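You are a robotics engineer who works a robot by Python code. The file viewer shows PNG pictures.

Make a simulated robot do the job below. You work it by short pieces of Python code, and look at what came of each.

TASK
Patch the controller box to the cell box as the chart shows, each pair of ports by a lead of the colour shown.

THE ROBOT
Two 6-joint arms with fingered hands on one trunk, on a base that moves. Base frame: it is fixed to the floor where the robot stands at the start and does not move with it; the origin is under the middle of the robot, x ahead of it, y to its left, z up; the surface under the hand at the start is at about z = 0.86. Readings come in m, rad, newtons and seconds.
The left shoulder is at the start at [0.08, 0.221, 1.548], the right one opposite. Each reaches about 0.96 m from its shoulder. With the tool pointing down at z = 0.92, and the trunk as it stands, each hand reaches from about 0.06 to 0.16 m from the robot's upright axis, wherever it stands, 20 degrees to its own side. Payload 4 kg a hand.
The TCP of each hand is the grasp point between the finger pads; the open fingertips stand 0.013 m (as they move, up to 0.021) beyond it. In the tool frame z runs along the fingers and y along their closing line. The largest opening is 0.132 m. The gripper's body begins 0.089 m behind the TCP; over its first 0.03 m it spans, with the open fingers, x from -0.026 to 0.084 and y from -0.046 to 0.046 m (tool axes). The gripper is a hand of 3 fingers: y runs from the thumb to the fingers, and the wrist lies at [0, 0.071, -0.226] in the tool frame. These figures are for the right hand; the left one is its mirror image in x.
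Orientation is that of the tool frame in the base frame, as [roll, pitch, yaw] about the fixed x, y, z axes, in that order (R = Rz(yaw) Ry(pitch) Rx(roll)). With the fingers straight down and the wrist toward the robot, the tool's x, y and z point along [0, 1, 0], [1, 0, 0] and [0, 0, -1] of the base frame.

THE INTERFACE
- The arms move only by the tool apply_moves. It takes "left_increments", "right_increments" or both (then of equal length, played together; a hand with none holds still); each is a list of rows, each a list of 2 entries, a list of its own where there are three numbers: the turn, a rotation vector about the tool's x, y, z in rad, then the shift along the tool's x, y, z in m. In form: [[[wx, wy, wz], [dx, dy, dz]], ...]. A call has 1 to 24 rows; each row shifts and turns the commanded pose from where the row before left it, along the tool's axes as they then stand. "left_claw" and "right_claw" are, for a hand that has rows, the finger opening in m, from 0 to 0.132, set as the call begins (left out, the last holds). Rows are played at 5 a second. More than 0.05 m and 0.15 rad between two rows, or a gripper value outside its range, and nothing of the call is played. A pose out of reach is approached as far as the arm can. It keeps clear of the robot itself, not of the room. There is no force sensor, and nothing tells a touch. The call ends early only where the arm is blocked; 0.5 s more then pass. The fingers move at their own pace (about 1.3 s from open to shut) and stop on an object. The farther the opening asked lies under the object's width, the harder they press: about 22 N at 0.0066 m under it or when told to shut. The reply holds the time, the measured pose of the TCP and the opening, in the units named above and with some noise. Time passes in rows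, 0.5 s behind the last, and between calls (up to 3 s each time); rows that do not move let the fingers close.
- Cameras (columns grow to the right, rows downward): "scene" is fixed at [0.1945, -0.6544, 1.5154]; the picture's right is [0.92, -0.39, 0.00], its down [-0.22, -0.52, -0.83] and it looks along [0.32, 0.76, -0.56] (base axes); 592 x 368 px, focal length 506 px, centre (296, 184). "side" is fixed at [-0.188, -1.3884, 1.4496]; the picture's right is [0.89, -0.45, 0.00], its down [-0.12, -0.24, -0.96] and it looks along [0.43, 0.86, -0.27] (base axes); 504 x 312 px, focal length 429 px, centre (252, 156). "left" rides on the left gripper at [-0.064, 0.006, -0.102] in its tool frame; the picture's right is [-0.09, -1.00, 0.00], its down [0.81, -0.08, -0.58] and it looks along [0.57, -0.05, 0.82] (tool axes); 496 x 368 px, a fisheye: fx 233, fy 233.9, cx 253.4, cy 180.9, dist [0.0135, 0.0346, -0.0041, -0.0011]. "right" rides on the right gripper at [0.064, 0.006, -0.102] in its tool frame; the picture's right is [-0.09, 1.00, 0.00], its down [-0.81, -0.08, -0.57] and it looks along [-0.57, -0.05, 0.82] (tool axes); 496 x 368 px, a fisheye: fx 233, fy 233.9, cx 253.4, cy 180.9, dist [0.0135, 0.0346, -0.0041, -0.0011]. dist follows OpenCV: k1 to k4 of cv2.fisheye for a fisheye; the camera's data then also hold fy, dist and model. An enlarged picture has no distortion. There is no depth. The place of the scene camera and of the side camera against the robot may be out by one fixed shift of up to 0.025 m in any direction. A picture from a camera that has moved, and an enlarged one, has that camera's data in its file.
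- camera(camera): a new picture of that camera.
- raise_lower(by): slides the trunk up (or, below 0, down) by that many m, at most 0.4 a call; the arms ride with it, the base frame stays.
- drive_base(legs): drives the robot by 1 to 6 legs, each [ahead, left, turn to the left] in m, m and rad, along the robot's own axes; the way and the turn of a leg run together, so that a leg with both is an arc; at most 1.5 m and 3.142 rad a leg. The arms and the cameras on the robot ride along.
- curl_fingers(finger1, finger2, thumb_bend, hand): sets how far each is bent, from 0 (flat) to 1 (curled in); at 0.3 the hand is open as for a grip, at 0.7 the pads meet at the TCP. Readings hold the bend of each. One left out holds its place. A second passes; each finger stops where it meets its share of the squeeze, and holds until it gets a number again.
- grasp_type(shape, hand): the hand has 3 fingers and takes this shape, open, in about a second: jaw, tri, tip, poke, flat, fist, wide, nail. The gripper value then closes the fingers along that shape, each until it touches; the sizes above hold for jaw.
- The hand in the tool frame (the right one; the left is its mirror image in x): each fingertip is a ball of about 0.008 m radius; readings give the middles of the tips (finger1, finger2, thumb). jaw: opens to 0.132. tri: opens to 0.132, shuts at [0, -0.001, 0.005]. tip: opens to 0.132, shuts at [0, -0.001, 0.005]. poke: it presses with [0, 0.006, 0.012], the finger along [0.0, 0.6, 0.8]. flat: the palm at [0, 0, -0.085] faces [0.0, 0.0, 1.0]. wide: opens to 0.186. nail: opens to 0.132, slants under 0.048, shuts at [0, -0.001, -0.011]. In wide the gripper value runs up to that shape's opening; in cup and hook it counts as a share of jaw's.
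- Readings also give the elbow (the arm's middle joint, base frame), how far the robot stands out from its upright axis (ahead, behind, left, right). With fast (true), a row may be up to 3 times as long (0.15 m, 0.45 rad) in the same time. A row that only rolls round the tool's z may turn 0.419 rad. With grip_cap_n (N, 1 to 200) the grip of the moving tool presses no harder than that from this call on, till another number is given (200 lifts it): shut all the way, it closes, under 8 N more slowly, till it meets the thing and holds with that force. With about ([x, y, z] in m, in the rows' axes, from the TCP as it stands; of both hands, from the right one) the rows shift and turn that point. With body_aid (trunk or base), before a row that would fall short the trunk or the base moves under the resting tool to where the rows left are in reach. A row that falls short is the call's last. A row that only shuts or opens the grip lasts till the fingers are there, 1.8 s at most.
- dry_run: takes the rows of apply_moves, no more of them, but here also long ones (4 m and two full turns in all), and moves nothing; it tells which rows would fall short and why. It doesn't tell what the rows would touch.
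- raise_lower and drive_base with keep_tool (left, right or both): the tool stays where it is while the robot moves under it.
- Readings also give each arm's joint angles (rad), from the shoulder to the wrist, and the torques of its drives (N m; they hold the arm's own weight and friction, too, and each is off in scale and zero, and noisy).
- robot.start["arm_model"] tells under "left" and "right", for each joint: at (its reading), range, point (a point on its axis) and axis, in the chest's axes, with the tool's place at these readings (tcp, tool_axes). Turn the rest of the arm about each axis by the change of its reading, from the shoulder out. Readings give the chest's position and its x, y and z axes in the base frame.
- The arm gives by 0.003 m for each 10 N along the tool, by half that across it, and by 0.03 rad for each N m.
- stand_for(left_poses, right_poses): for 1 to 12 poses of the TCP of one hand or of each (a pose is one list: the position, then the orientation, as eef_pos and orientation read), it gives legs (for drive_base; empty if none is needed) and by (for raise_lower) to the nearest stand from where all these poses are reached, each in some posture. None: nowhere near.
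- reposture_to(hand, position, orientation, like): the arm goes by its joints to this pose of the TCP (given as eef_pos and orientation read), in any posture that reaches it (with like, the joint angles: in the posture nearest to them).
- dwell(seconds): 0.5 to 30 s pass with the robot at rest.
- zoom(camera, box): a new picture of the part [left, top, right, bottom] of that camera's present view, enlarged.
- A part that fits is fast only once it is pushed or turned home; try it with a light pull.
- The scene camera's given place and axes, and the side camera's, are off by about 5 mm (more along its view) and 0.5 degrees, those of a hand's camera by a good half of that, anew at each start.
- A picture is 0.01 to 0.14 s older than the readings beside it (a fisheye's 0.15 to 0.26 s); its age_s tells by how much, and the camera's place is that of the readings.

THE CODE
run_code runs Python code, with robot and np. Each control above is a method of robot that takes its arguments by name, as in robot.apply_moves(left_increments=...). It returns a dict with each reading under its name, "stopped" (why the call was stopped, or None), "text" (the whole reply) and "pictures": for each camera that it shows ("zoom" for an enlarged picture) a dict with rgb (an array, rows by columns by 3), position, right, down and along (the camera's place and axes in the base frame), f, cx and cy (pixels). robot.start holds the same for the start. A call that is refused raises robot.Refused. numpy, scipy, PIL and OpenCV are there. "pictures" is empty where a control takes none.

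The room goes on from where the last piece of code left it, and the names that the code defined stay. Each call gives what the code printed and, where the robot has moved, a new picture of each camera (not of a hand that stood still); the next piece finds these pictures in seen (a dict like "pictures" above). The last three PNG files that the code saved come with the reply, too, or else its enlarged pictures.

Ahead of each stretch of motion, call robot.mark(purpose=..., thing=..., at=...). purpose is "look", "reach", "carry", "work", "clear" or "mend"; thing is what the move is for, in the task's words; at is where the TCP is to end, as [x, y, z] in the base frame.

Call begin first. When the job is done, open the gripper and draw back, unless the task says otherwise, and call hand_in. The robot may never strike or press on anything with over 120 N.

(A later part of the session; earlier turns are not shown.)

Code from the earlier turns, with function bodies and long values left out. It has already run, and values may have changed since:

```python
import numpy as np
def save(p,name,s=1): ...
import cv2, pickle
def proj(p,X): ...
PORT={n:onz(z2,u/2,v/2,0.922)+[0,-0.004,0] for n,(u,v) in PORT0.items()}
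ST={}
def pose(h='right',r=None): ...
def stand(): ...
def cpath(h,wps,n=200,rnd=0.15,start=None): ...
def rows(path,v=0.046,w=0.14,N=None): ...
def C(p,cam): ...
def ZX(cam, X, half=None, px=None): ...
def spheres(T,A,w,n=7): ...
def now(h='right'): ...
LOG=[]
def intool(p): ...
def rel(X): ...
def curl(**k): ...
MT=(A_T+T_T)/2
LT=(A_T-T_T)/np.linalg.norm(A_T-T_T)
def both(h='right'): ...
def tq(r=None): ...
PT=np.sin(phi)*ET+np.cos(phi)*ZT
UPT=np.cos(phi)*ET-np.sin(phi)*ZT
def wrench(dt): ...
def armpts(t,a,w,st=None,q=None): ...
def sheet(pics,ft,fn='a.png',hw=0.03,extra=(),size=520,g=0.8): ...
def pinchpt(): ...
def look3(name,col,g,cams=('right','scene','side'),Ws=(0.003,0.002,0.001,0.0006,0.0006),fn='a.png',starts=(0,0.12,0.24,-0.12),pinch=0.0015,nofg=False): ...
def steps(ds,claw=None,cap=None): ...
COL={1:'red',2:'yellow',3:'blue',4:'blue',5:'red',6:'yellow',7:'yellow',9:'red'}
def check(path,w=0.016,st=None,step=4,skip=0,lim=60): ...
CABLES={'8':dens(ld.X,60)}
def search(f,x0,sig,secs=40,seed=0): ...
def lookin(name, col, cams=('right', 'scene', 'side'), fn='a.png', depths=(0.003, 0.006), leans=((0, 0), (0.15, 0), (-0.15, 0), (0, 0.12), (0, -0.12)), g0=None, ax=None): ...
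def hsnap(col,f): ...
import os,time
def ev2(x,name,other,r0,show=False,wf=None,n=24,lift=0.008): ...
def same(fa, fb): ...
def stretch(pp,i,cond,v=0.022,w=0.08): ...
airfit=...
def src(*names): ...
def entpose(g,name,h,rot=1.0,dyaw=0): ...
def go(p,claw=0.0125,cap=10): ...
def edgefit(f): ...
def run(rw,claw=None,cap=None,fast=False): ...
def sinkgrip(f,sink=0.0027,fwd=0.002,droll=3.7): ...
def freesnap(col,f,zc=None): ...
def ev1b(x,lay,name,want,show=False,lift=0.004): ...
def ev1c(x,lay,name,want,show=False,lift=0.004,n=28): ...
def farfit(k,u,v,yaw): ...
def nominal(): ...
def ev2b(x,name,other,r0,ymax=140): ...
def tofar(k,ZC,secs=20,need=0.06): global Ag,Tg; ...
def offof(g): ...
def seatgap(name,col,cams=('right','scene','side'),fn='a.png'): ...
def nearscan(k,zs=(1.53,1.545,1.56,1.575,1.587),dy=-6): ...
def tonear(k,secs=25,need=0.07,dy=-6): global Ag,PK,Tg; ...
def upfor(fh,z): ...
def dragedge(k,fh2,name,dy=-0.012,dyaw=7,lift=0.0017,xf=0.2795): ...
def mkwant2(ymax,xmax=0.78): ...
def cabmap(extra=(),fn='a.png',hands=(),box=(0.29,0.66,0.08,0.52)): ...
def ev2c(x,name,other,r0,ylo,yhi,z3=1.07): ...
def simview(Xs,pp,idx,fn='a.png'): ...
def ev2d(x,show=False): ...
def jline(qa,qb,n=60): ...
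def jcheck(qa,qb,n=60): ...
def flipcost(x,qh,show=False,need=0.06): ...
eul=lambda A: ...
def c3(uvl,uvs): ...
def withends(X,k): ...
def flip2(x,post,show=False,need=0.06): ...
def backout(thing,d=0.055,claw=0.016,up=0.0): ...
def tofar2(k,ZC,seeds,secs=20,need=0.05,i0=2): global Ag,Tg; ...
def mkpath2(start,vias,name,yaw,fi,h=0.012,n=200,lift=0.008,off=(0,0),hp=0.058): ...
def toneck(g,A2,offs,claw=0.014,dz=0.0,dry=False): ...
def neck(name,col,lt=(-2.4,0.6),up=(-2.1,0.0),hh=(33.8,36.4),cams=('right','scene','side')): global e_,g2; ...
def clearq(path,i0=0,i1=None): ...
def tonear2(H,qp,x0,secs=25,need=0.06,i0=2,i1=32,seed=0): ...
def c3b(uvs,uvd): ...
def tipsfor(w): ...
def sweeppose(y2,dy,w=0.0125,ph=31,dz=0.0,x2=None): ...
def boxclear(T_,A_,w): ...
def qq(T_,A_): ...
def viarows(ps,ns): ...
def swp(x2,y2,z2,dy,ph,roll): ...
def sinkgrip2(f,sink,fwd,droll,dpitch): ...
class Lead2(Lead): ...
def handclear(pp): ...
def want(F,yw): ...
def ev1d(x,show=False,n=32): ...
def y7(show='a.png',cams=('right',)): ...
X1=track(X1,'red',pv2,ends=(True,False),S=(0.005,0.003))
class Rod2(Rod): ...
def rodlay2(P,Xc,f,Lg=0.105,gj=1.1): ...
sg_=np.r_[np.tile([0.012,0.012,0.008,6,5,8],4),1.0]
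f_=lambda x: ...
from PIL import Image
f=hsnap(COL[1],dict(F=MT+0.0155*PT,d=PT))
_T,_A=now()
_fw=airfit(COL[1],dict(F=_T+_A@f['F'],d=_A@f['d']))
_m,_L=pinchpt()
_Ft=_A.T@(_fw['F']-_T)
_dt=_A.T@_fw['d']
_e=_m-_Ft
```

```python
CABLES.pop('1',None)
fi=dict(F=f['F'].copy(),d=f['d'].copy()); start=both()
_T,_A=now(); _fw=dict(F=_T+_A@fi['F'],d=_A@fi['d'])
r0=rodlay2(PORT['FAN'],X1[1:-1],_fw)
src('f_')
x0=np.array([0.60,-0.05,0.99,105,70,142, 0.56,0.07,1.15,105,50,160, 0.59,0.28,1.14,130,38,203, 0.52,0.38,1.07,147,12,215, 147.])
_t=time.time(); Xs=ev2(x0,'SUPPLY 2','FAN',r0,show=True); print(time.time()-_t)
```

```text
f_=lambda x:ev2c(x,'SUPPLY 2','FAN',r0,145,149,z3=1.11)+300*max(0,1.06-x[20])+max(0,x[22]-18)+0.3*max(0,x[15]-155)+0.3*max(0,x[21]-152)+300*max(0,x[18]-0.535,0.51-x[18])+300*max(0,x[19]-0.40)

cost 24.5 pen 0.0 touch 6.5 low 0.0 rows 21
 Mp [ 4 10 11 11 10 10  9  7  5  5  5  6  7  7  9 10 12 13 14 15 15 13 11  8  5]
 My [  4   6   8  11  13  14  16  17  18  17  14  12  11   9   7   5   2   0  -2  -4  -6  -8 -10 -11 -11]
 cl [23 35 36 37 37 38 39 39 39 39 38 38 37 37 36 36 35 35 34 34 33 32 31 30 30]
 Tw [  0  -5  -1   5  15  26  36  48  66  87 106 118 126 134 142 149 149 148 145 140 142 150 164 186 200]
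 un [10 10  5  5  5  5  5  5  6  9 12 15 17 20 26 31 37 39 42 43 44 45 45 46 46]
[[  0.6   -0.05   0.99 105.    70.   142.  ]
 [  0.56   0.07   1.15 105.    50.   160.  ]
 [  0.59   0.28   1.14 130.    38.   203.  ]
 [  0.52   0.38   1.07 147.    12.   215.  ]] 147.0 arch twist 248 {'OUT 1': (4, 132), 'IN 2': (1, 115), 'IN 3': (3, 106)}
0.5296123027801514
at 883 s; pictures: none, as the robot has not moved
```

```python
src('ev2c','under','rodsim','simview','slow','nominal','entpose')
print({k:PORT[k].round(3).tolist() for k in PORT})
for k,X in CABLES.items(): print(k,X[X[:,2].argmax()].round(3),len(X))
```

```text
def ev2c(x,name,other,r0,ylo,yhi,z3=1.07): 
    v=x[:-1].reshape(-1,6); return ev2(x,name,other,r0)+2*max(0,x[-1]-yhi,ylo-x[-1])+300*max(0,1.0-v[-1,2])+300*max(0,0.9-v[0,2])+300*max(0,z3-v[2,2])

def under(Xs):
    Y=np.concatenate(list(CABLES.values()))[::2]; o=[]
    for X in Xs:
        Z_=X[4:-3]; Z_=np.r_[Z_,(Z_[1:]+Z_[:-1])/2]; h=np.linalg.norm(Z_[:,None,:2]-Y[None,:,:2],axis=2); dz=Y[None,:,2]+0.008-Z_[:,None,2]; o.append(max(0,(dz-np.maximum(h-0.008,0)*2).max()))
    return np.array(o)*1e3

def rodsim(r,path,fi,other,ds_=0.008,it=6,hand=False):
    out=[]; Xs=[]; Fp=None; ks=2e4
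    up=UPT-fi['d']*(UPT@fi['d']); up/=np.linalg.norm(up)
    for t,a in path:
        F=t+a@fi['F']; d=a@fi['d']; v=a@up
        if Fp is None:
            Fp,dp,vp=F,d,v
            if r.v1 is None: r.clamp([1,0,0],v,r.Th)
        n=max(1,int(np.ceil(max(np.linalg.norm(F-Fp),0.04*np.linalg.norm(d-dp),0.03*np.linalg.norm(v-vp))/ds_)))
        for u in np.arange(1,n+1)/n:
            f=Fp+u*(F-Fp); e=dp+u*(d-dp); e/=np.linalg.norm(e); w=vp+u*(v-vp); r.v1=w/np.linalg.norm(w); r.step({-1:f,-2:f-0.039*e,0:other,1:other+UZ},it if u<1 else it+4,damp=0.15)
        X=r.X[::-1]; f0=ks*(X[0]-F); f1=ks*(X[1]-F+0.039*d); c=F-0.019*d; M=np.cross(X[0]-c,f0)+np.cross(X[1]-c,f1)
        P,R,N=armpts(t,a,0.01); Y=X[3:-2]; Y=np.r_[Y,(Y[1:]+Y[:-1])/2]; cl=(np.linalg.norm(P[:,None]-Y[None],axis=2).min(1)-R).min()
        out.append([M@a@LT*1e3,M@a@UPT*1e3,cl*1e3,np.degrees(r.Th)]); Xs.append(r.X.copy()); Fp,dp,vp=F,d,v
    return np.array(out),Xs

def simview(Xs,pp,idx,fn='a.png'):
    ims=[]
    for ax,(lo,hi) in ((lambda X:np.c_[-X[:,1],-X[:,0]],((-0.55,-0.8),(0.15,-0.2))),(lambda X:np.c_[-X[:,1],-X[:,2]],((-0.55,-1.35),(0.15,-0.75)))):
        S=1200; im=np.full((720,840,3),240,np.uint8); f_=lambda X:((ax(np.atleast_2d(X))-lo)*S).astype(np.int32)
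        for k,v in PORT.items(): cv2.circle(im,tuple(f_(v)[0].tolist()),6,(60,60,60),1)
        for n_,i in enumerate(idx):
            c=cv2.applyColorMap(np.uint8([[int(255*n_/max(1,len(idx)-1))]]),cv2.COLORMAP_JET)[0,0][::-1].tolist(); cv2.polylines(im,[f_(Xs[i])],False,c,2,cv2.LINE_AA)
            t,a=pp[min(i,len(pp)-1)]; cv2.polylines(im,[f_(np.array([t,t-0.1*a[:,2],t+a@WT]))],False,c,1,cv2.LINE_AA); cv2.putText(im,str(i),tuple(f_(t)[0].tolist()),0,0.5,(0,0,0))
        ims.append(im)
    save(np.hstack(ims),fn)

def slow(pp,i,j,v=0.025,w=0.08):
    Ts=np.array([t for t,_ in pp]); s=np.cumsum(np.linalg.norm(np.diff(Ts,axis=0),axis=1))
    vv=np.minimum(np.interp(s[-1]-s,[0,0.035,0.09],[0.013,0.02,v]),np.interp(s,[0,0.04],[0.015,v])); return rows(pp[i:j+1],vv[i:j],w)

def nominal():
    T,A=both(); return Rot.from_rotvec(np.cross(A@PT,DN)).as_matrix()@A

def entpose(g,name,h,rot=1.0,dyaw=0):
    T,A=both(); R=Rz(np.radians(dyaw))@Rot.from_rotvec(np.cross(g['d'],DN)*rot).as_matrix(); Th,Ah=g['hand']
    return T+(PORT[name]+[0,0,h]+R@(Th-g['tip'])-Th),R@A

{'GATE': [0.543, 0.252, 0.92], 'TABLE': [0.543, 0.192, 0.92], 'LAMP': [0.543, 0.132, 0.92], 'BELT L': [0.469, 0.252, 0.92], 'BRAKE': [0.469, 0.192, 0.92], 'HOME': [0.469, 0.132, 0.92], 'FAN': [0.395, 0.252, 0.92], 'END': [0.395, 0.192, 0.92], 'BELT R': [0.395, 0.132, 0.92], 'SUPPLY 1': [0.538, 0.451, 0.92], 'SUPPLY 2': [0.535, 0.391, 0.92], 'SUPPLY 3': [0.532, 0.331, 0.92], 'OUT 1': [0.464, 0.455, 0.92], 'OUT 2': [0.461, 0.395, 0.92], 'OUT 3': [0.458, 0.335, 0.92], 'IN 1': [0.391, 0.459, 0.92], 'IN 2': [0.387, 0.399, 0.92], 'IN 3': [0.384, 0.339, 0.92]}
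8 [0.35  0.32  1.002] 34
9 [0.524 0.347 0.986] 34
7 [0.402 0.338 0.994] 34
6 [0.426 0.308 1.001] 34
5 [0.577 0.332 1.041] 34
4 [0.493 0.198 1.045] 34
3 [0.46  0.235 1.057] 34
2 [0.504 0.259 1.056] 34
at 883 s; pictures: none, as the robot has not moved
```

```python
f_=lambda x:ev2c(x,'SUPPLY 2','FAN',r0,145,149,z3=1.11)+300*max(0,1.06-x[20])+max(0,x[22]-18)+0.3*max(0,x[15]-155)+0.3*max(0,x[21]-152)+300*max(0,x[18]-0.53,0.51-x[18])+300*max(0,x[19]-0.40,0.36-x[19])
x2=search(f_,x0,sg_,secs=50)
Xs=ev2(x2,'SUPPLY 2','FAN',r0,show=True)
def view3(Xs,idx,fn='a.png'):
    ims=[]
    for ax,lo in ((lambda X:np.c_[-X[:,1],-X[:,0]],(-0.55,-0.72)),(lambda X:np.c_[-X[:,1],-X[:,2]],(-0.55,-1.25)),(lambda X:np.c_[X[:,0],-X[:,2]],(0.25,-1.25))):
        S=1000; im=np.full((460,650,3),240,np.uint8); g_=lambda X:((ax(np.atleast_2d(X))-lo)*S).astype(np.int32)
        for k,v in PORT.items(): cv2.circle(im,tuple(g_(v)[0].tolist()),6,(60,60,60),1)
        for k,X in CABLES.items(): cv2.polylines(im,[g_(X)],False,(150,150,150),2,cv2.LINE_AA); cv2.putText(im,k,tuple(g_(X[X[:,2].argmax()])[0].tolist()),0,0.5,(0,0,0))
        for n_,i in enumerate(idx):
            c=cv2.applyColorMap(np.uint8([[int(255*n_/max(1,len(idx)-1))]]),cv2.COLORMAP_JET)[0,0][::-1].tolist(); cv2.polylines(im,[g_(Xs[i])],False,c,2,cv2.LINE_AA)
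        ims.append(im)
    save(np.hstack(ims),fn)
view3(Xs,[0,4,8,12,16,20,24])
```

```text
evals 94 cost 23.6
cost 23.6 pen 0.0 touch 6.4 low 0.0 rows 22
 Mp [ 4 10 11 11 10 10  8  7  6  5  6  8  7  7  6  6  7  9 11 13 13 12 10  7  5]
 My [  4   6   9  11  13  14  16  17  17  16  14  13  12  11  10   9   6   3  -1  -4  -7  -9 -11 -11 -11]
 cl [23 35 36 37 38 38 38 39 39 38 38 38 38 37 37 37 36 35 34 33 32 31 31 30 30]
 Tw [  0  -6  -4   3  12  24  37  53  74  96 116 129 139 150 162 172 174 164 151 142 137 147 161 186 200]
 un [10  6  5  4  4  4  5  5  7 10 15 18 19 19 20 21 23 33 39 43 44 44 45 45 45]
[[  0.57  -0.06   0.99 103.65  67.06 140.53]
 [  0.57   0.08   1.16 103.15  48.59 167.09]
 [  0.63   0.27   1.14 129.61  42.17 205.49]
 [  0.52   0.37   1.07 150.68  17.55 238.71]] 148.0 arch twist 247 {'OUT 1': (4, 133), 'IN 2': (1, 117), 'IN 3': (3, 108)}
at 883 s; pictures: a.png
```

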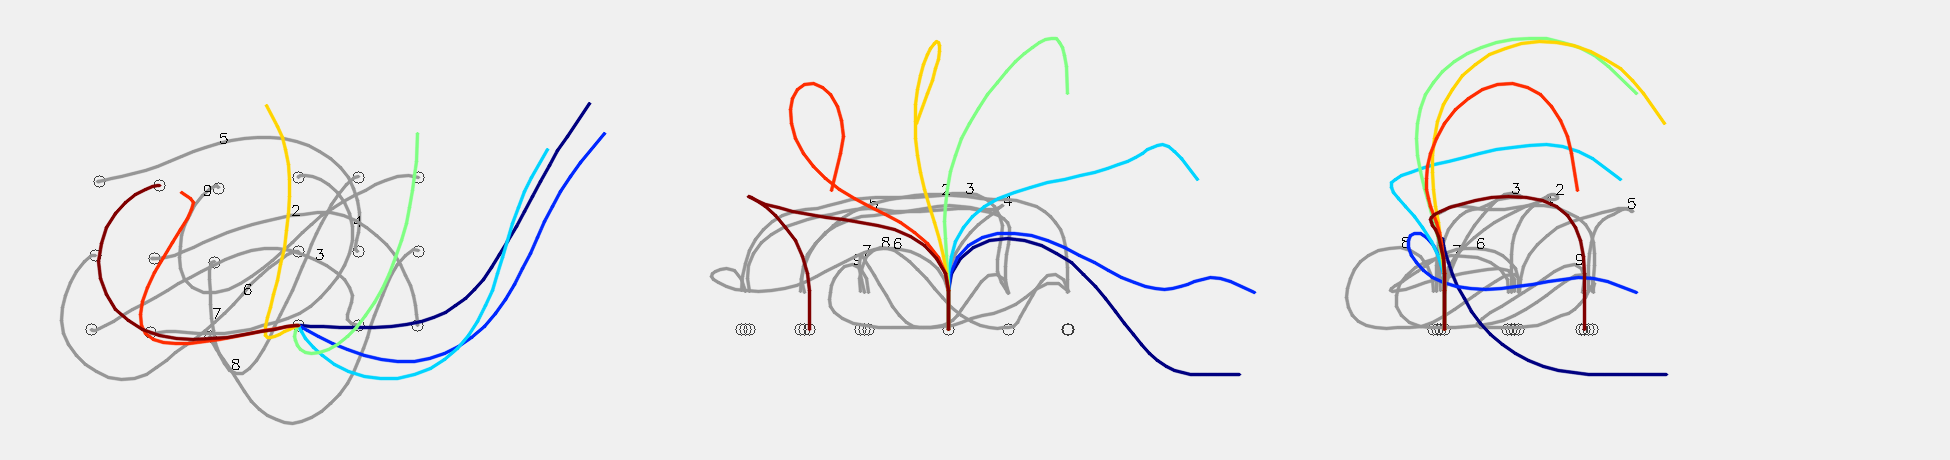

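```python
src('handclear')
for _off in ((-0.018,0),(-0.01,0),(0,0),(-0.018,0.012)):
    pp=mkpath2(start,x2[:-1].reshape(-1,6),'SUPPLY 2',x2[-1],fi,off=_off)
    print(_off,check(pp,w=0.012,step=2))
pp=mkpath2(start,x2[:-1].reshape(-1,6),'SUPPLY 2',x2[-1],fi,off=(-0.018,0))
for _i in range(130,200,6):
    _t,_a=pp[_i]; _P,_R,_N=armpts(_t,_a,0.012); _o={}
    for k,X in CABLES.items():
        _c=np.linalg.norm(_P[:,None]-X[None],axis=2).min(1)-_R; _j=_c.argmin()
        if _c[_j]<0.02: _o[k]=(round(_c[_j]*1e3),str(_N[_j]))
    print(_i,_t.round(3),_o)
```

```text
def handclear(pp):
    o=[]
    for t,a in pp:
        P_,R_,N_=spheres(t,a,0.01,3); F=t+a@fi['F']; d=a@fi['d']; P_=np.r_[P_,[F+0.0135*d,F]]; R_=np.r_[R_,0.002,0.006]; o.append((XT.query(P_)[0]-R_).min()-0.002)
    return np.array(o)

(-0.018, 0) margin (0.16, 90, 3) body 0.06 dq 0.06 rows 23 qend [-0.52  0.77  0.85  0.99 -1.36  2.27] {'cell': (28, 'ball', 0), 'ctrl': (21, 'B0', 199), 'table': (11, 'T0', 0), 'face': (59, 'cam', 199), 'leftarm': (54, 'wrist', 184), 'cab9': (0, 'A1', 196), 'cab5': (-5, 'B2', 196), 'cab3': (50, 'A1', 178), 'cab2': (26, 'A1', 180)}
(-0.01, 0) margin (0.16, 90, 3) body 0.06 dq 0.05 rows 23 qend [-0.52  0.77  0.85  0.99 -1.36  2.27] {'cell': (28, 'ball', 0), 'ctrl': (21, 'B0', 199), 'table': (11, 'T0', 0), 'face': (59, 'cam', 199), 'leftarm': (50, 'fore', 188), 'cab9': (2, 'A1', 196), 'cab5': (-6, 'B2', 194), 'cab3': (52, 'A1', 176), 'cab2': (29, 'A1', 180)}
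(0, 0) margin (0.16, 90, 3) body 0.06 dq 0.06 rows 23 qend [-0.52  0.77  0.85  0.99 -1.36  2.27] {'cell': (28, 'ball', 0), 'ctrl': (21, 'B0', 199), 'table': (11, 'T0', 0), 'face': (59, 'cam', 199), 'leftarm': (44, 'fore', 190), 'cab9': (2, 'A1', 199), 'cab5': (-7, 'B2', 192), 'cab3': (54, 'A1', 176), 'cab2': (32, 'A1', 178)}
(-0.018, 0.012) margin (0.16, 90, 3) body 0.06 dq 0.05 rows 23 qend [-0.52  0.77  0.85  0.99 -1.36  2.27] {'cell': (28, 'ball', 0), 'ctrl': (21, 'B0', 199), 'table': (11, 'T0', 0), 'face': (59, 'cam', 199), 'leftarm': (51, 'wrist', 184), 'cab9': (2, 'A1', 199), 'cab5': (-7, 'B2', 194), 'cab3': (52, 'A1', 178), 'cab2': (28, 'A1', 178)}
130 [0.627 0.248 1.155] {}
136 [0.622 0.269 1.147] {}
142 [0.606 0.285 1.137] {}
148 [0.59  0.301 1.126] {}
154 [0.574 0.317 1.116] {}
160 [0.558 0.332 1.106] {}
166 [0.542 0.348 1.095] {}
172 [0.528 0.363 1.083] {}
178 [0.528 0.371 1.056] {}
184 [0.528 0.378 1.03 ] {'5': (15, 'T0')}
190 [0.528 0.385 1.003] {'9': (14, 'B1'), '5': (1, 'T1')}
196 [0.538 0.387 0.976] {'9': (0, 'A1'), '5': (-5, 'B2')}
at 883 s; pictures: none, as the robot has not moved
```

```python
robot.mark(purpose='carry',thing='free plug of the red lead from FAN, to SUPPLY 2',at=pp[-1][0].tolist())
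j=stretch(pp,0,lambda T:T[:,1]>0.10)
f1=hsnap(COL[1],f); same(f,f1); sheet([intool(f1['pics'][0])],f1,'a.png')
```

```text
at 99 [0.5688, 0.1036, 1.1765] 23 rows
t 888.4 F [16.6  1.3 -2.5] lat/up [1. 9.] off [0.1 4.9] [(25, 31)] [0.66, 0.67, 0.7] [[0.8, 13.5, -0.6], [0.9, -11.1, 0.5]]
moved in view: face [-0.1 -0.8] tail [0.4 0.4]
at 888 s; pictures: scene, right, side, a.png
```

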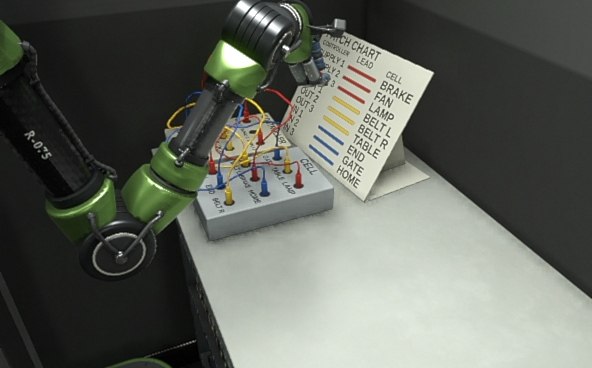

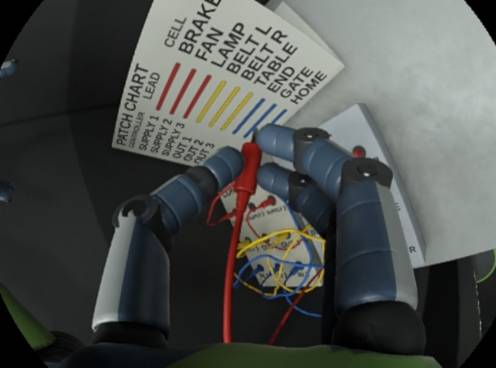

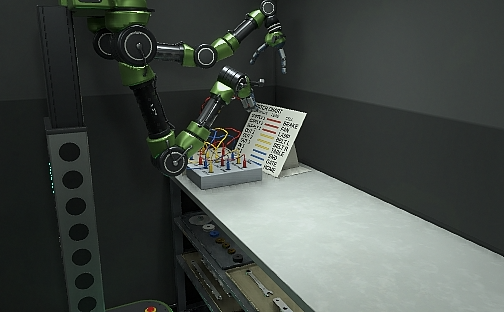

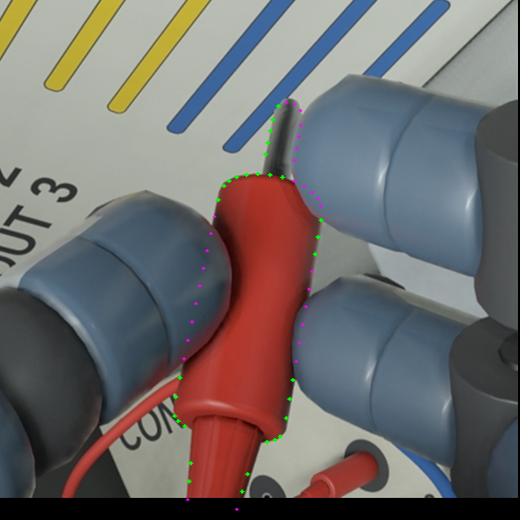

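```python
j=stretch(pp,j,lambda T:T[:,2]<1.035)
f2=hsnap(COL[1],f1); same(f1,f2)
_p=robot.zoom(camera='side',box=[165,95,275,185])['pictures']['zoom']; Image.fromarray(_p['rgb']).resize((1008,624),Image.LANCZOS).save('b.png')
sheet([intool(f2['pics'][0])],f2,'a.png')
```

```text
at 183 [0.5281, 0.3759, 1.0301] 19 rows
t 893.4 F [16.   1.9 -1.2] lat/up [4.2 8.1] off [0.4 3.3] [(18, 26)] [0.66, 0.67, 0.7] [[0.8, 13.5, -0.6], [0.9, -11.1, 0.5]]
moved in view: face [ 0.8 -0.1] tail [-0.5 -0.4]
at 893 s; pictures: scene, right, side, b.png, a.png
```

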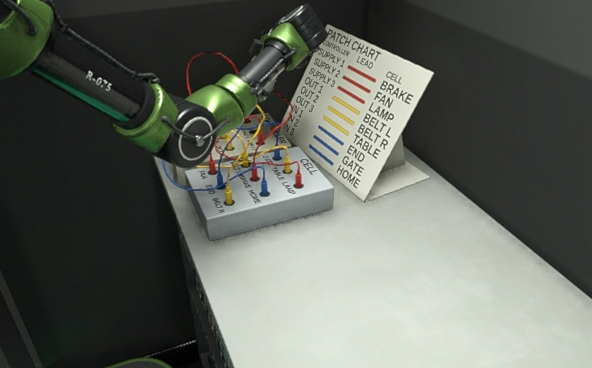

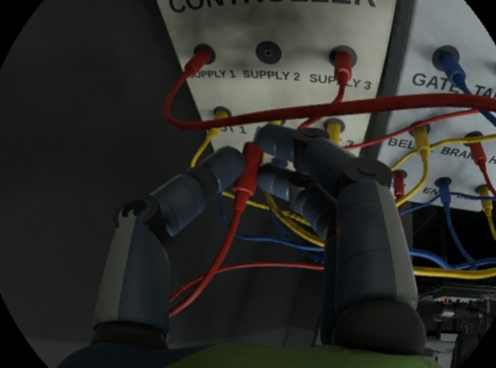

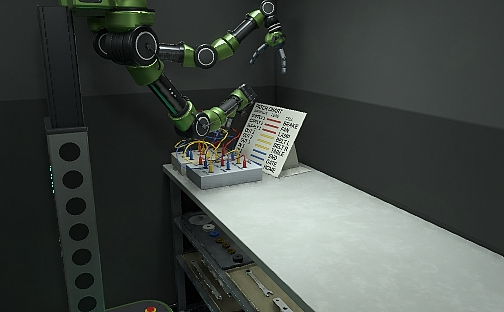

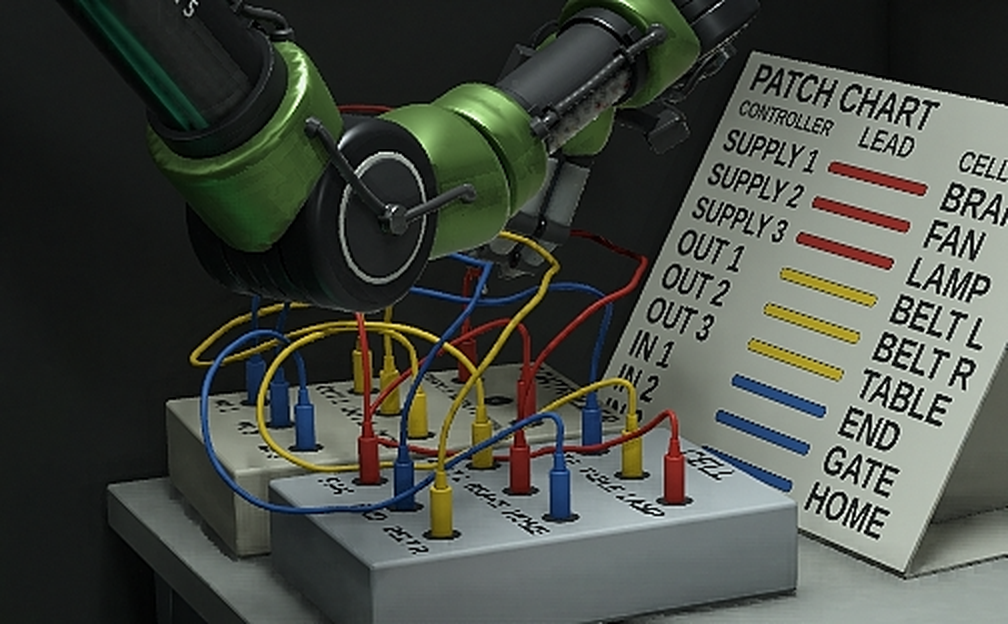

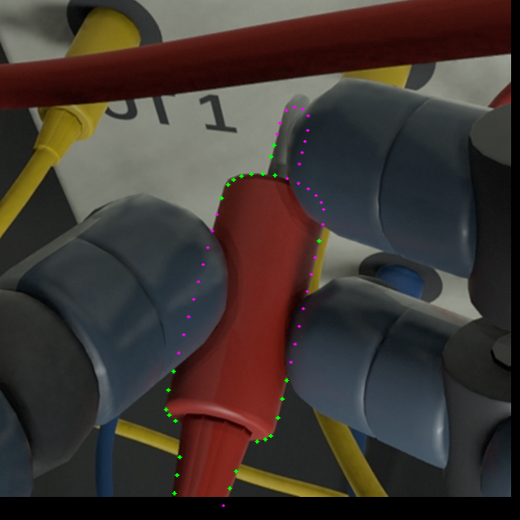

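```python
_T,_A=now()
_c=_T+_A@(f2['F']-0.01*f2['d'])
_ps=[C(ZX('side',_c),'side'),C(ZX('scene',_c),'scene')]
_fw=dict(F=_T+_A@f2['F'],d=_A@f2['d'])
print(_fw, pp[-1][0]-_T)
_p=robot.zoom(camera='right',box=[150,0,390,180])['pictures']['zoom']
def _b(im): return np.clip((im/255.)**0.6*255,0,255).astype(np.uint8)
save(_b(_p['rgb']),'b.png'); save(np.hstack([_b(cv2.resize(q['rgb'],(760,470))) for q in _ps]),'a.png')
```

```text
{'F': array([0.52  , 0.3804, 1.0118]), 'd': array([ 0.138 ,  0.052 , -0.9891])} [ 0.0176  0.011  -0.0663]
at 893 s; pictures: b.png, a.png
```

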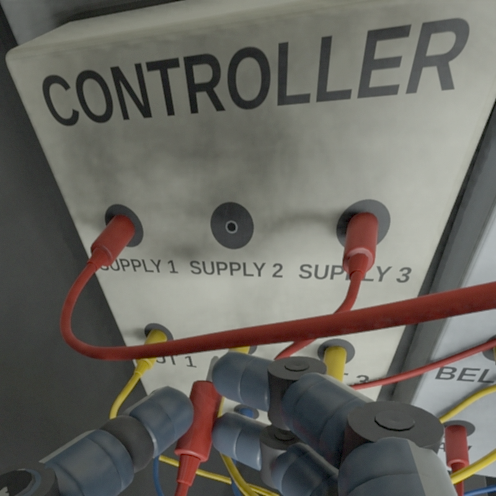

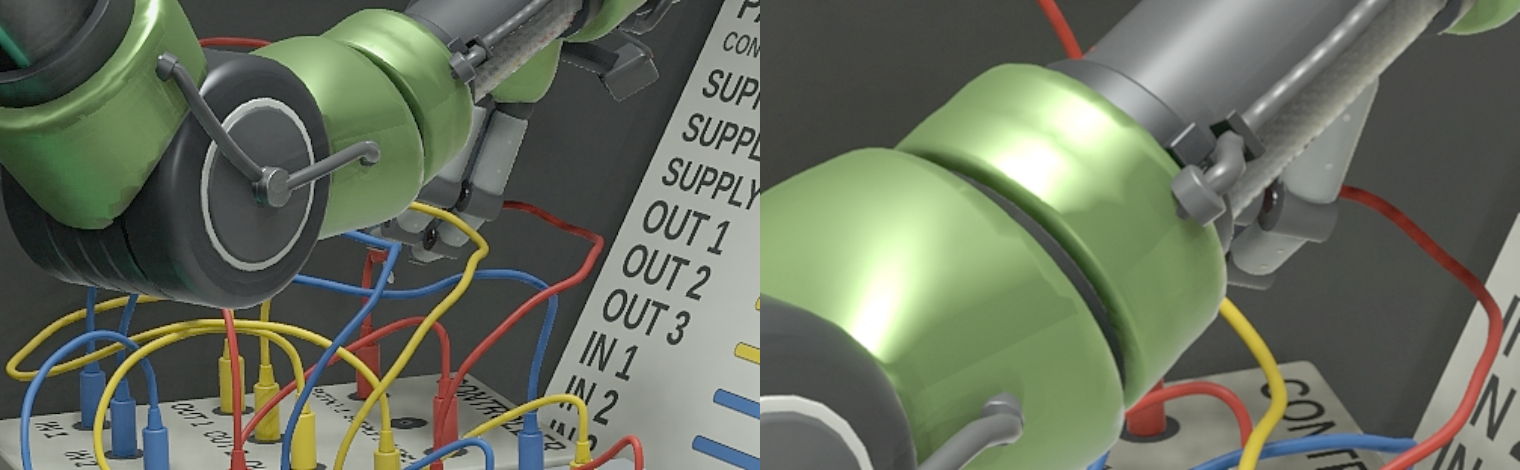

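```python
j=stretch(pp,j,lambda T:T[:,2]<0.5)
f3=hsnap(COL[1],f2); same(f2,f3)
g=look3('SUPPLY 2',COL[1],f3,cams=('right','side'))
```

```text
at 199 [0.5457, 0.3858, 0.963] 6 rows
t 895.2 F [16.5  2.  -1.9] lat/up [ 5.  10.1] off [0.1 4.9] [(23, 28)] [0.66, 0.68, 0.7] [[-0.1, 12.5, -0.0], [0.9, -11.1, 0.5]]
moved in view: face [-0.1  0.1] tail [-0.7  0.1]
right 5 discs [ 2.3 -1.2  0.8 -0.1  0.1  3. ] rms 0.22
scores [np.float32(56.3), np.float32(56.2), np.float32(56.3), np.float32(56.3)]
SUPPLY 2 tip-port [ 3.79 -5.93  9.36] lean deg [ 9.3 -6.9] [(17, 24), (27, 44)] sd [0.06 0.04 0.06] | in hand [15.88  1.79 -0.71] [ 4.1 14.6] pinch over face 14.8 off [-0.   4.7] hand-read [-0.4 -1.6 -2.3]
at 895 s; pictures: scene, right, side, a.png
```

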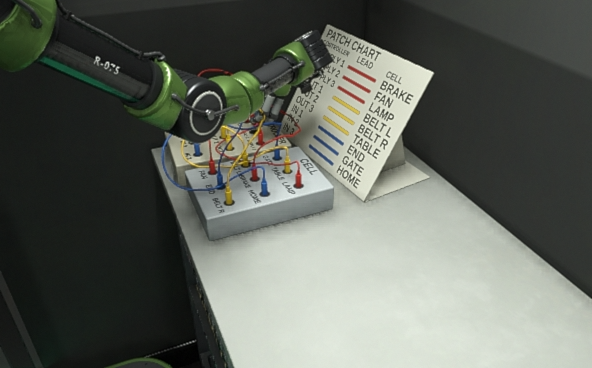

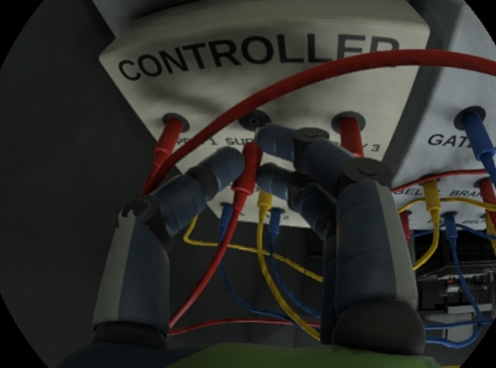

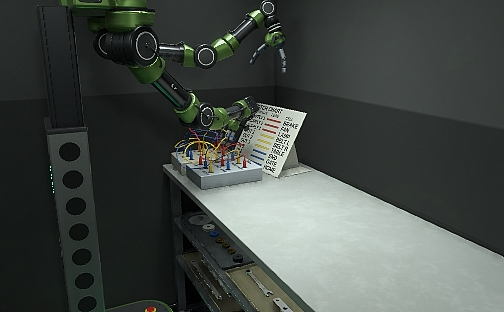

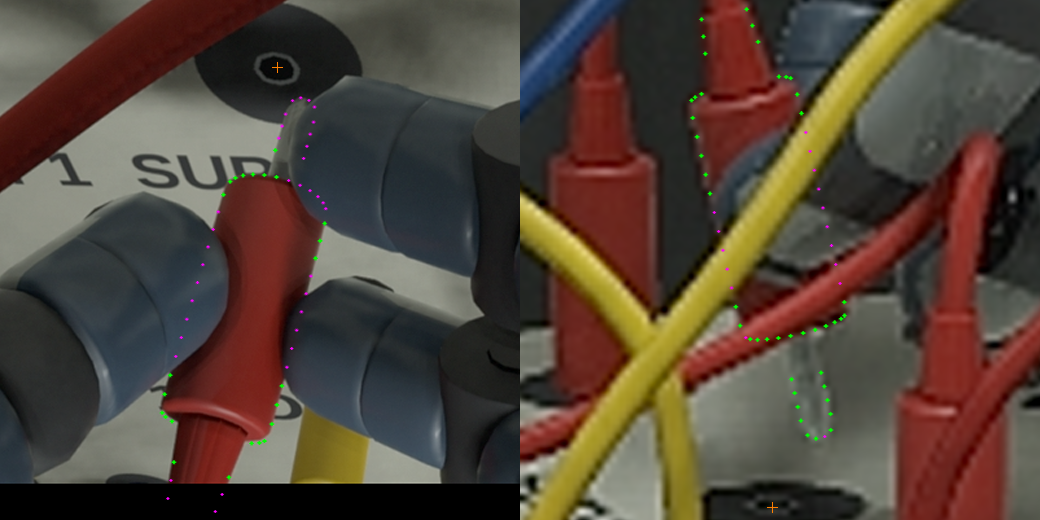

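```python
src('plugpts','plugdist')
for _rot in (1.0,0.7,0.5):
  for _dy in (0,5):
    for _h in (0.003,-0.005):
        _T2,_A2=entpose(g,'SUPPLY 2',_h,_rot,_dy)
        _P,_R,_N=spheres(_T2,_A2,0.012,3)
        _o={}
        for _nm in ('SUPPLY 1','SUPPLY 3','OUT 2','GATE'):
            _pp=PORT[_nm]+np.outer(np.linspace(0,0.04,15),[0,0,1]); _rr=np.where(np.linspace(0,0.04,15)<0.029,0.006,0.0035)
            _c=(np.linalg.norm(_P[:,None]-_pp[None],axis=2)-_rr[None]).min(1)-_R; _o[_nm]=(round(_c.min()*1e3),str(_N[_c.argmin()]))
        print(_rot,_dy,_h,check([both(),(_T2,_A2)],w=0.012,step=1,skip=1,lim=45),_o)
```

```text
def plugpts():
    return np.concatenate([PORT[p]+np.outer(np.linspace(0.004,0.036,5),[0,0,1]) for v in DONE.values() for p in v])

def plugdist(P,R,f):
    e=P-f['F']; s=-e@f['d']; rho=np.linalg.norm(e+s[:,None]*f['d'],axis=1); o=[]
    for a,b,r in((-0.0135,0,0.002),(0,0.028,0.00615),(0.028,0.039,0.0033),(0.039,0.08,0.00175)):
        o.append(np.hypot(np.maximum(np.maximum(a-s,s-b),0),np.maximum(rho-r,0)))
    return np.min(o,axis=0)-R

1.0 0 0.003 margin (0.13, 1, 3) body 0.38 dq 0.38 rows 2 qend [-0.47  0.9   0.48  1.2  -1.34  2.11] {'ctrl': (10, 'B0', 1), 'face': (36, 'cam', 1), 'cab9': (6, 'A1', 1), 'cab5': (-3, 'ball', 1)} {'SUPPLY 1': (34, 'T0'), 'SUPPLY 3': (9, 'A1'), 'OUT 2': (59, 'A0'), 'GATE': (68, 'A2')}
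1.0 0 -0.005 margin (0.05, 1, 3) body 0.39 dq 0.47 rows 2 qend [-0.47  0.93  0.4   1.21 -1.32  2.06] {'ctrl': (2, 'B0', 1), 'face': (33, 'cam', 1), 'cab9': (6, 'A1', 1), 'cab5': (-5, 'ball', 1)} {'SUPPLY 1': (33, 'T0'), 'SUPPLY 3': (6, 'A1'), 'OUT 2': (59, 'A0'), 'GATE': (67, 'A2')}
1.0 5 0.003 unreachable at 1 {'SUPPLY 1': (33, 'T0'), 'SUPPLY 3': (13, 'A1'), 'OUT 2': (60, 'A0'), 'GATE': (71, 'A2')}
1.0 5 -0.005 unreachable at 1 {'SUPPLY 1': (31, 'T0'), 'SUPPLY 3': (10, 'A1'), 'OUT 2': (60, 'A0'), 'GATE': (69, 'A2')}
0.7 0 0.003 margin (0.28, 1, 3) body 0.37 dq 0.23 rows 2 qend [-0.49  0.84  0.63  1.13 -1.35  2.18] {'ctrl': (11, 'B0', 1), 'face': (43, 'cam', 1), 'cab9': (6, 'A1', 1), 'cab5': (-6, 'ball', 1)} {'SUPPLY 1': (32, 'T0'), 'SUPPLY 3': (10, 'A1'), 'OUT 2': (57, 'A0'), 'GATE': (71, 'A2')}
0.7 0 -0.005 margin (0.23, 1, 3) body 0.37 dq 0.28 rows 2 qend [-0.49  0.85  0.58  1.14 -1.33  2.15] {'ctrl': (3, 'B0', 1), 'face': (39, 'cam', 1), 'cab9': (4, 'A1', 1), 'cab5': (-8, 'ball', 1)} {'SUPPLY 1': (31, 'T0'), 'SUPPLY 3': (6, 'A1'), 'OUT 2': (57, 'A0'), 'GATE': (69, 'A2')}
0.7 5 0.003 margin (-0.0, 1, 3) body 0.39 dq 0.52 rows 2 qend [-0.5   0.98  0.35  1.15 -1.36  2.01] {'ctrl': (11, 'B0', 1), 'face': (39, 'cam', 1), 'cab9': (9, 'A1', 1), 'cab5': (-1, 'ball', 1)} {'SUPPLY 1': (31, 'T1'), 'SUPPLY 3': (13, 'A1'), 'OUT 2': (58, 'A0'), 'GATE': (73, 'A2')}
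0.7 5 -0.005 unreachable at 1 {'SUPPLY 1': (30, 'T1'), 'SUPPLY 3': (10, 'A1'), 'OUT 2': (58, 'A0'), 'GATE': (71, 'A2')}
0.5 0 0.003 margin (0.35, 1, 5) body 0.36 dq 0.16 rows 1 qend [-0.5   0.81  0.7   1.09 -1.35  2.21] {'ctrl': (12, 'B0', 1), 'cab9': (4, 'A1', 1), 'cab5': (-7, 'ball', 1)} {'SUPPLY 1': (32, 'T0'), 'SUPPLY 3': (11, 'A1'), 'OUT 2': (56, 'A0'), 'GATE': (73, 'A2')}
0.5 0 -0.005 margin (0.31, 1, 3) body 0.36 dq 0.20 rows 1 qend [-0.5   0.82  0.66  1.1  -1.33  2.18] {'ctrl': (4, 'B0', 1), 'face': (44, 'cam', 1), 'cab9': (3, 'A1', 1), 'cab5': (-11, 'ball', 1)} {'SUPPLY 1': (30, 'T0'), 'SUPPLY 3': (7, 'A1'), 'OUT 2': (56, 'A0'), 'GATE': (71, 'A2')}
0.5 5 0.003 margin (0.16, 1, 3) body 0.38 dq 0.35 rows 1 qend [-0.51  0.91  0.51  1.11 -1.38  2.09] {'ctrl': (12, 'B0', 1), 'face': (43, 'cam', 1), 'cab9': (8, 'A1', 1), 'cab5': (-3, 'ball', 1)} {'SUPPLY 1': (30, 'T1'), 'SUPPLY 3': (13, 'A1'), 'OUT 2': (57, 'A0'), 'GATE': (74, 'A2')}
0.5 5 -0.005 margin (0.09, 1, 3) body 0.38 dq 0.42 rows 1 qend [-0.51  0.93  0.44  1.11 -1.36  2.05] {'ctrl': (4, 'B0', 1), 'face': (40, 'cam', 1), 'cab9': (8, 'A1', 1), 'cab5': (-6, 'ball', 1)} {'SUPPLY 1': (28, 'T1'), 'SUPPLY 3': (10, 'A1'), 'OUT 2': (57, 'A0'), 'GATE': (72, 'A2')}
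at 895 s; pictures: none, as the robot has not moved
```

```python
_T2,_A2=entpose(g,'SUPPLY 2',0.0035,0.9,-2)
print(check([both(),(_T2,_A2)],w=0.012,step=1,skip=1,lim=45))
_rw=rows(cpath('right',[(_T2,_A2)],start=both()),N=4)
_d=robot.dry_run(right_increments=_rw+[[[0,0,0],(_A2.T@[0,0,-0.012]).tolist()]]); print(_d['text'][:200]); assert 'every row is in reach' in _d['text']
run(_rw)
g=look3('SUPPLY 2',COL[1],g['tool'],cams=('right','side'))
```

```text
margin (0.28, 1, 3) body 0.37 dq 0.23 rows 2 qend [-0.48  0.83  0.63  1.17 -1.33  2.19] {'ctrl': (11, 'B0', 1), 'face': (41, 'cam', 1), 'cab9': (4, 'A1', 1), 'cab5': (-7, 'ball', 1)}
every row is in reach
right fingertips at the last pose, as now bent (base frame): [[0.55, 0.378, 0.927], [0.531, 0.381, 0.941], [0.545, 0.4, 0.941]]
right 2 discs [ 2.7 -0.5  0.5  0.8  0.5  2.2] rms 0.04
scores [np.float32(49.2), np.float32(49.1), np.float32(49.1), np.float32(49.1)]
SUPPLY 2 tip-port [-0.32  0.23  2.49] lean deg [ 1.8 -1.7] [(15, 28), (21, 43)] sd [0.07 0.04 0.06] | in hand [16.06  1.83 -0.74] [ 4.2 15.3] pinch over face 14.9 off [-0.  5.] hand-read [-0.9 -1.7 -2.1]
at 897 s; pictures: scene, right, side, a.png
```

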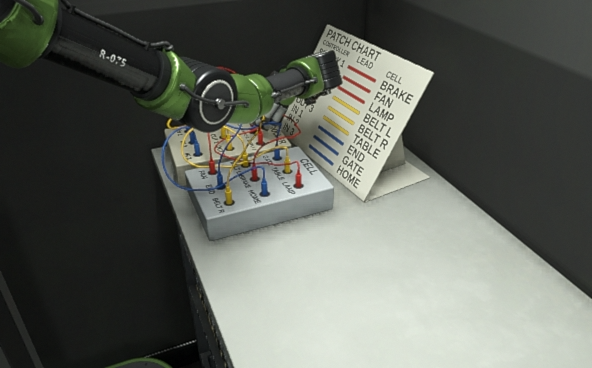

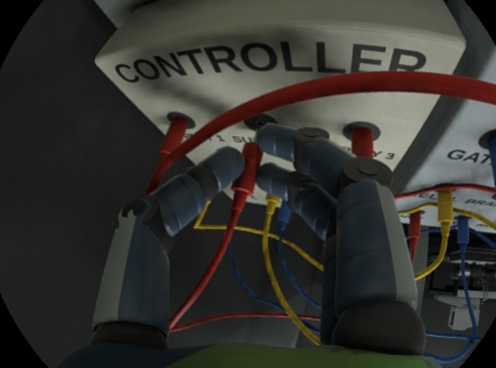

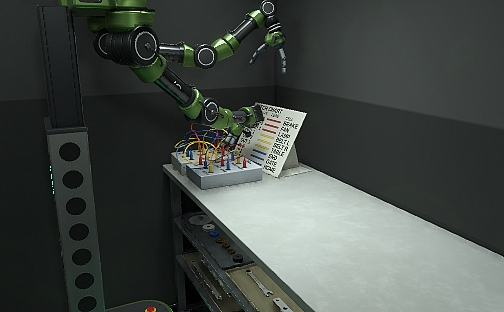

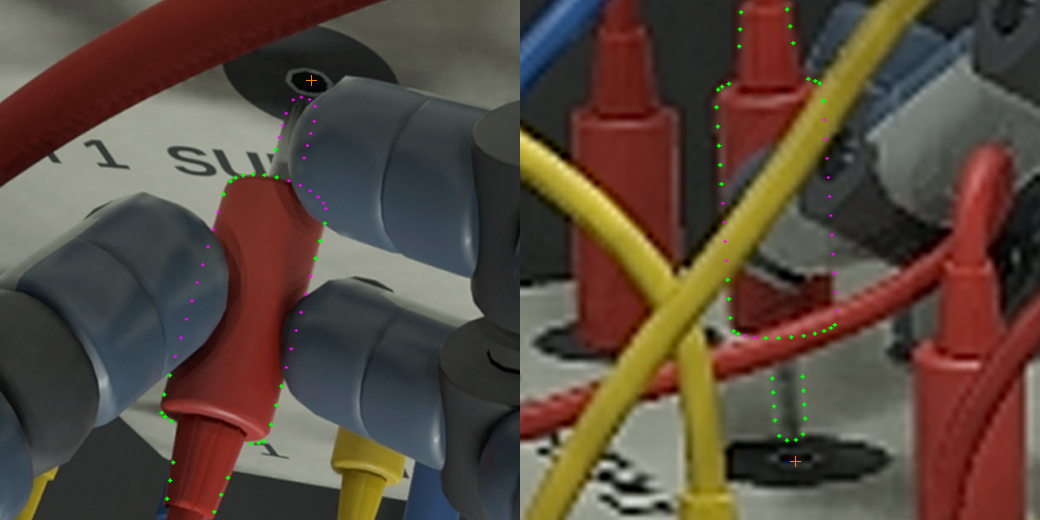

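```python
robot.mark(purpose='work',thing='red plug into SUPPLY 2',at=(pose()[0]-[0,0,0.009]).tolist())
t0=tq()
steps([(0.2,-0.1,-1.5),(0.1,0,-2.5),(0,0,-2.5),(0,0,-2.5)]); print('force',wrench(tq()-t0).round(1))
g1=lookin('SUPPLY 2',COL[1],cams=('right','side'))
```

```text
force [ 0.6 -0.4  0.9]
right 1 discs [ 2.6  0.4 -1.2 -0.1  0.8  0.2] rms 0.01
SUPPLY 2 gap 11.0 lean [ 2.7 -8.5] [(26, 35), (19, 37)] score 47 pinch over face 11.7 off [0.3 7.9] tips [[-0.6, 10.8, -2.1], [1.1, -11.8, 1.5]] [0.66, 0.69, 0.7]
at 898 s; pictures: scene, right, side, a.png
```

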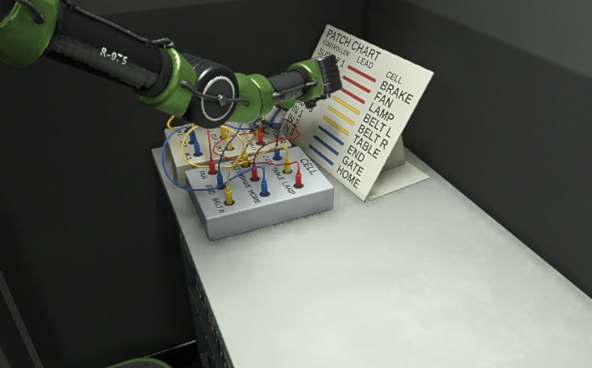

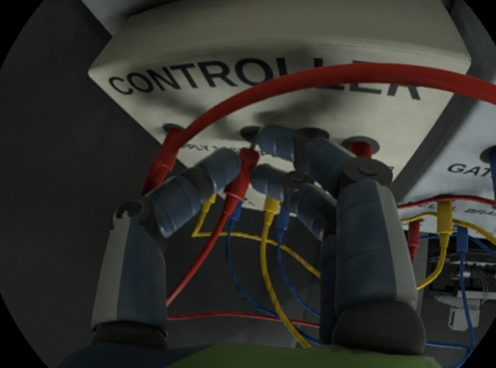

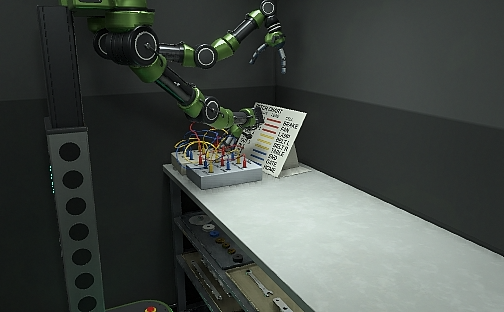

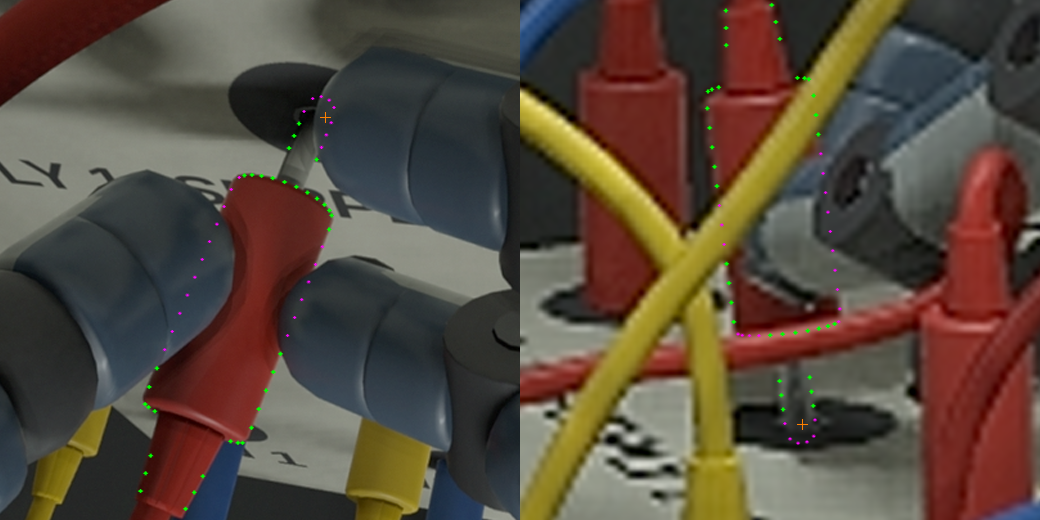

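```python
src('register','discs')
_p=robot.zoom(camera='right',box=[210,110,300,200])['pictures']['zoom']
_q=ZX('side',PORT['SUPPLY 2']+[0,0,0.012]); _s=ZX('scene',PORT['SUPPLY 2']+[0,0,0.012])
_u,_v=proj(C(_q,'side'),PORT['SUPPLY 2']+[0,0,0.016])[0]
_cr=cv2.getRectSubPix(_q['rgb'],(130,130),(float(_u),float(_v)))
_u,_v=proj(C(_s,'scene'),PORT['SUPPLY 2']+[0,0,0.016])[0]
_cs=cv2.getRectSubPix(_s['rgb'],(200,200),(float(_u),float(_v)))
save(np.hstack([_b(cv2.resize(_p['rgb'],(650,650),interpolation=cv2.INTER_CUBIC)),_b(cv2.resize(_cr,(650,650),interpolation=cv2.INTER_CUBIC)),_b(cv2.resize(_cs,(650,650),interpolation=cv2.INTER_CUBIC))]),'a.png')
for _r in LOG[-3:]: print(_r['right_eef_pos'],_r['right_orientation'] if 'right_orientation' in _r else '',np.round(_r['right_joint angles'],3))
print(both()[0],stand())
```

```text
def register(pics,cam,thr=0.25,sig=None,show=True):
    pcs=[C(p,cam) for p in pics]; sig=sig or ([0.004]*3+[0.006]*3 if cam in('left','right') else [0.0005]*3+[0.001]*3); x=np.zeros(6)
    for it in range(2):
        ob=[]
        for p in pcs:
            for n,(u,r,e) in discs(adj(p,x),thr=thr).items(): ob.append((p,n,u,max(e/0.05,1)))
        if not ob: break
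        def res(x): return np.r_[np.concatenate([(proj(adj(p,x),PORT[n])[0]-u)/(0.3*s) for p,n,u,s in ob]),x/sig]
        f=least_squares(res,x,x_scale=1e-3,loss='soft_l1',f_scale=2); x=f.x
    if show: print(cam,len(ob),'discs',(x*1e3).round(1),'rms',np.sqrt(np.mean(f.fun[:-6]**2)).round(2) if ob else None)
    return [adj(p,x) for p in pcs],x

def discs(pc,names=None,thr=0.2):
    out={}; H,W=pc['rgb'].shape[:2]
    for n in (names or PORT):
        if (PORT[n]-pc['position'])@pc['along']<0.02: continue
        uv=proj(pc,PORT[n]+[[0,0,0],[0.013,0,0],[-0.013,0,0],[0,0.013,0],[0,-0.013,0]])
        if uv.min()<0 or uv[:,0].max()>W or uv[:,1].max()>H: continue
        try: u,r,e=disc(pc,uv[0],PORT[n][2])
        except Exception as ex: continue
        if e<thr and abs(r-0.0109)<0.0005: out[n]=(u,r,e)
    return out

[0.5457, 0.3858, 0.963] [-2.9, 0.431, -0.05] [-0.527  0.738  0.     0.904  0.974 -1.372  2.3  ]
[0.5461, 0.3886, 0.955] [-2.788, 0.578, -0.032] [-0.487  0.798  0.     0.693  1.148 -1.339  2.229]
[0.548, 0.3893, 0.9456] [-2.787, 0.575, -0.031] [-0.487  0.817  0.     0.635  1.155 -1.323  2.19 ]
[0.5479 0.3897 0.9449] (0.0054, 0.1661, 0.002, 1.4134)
at 898 s; pictures: a.png
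```

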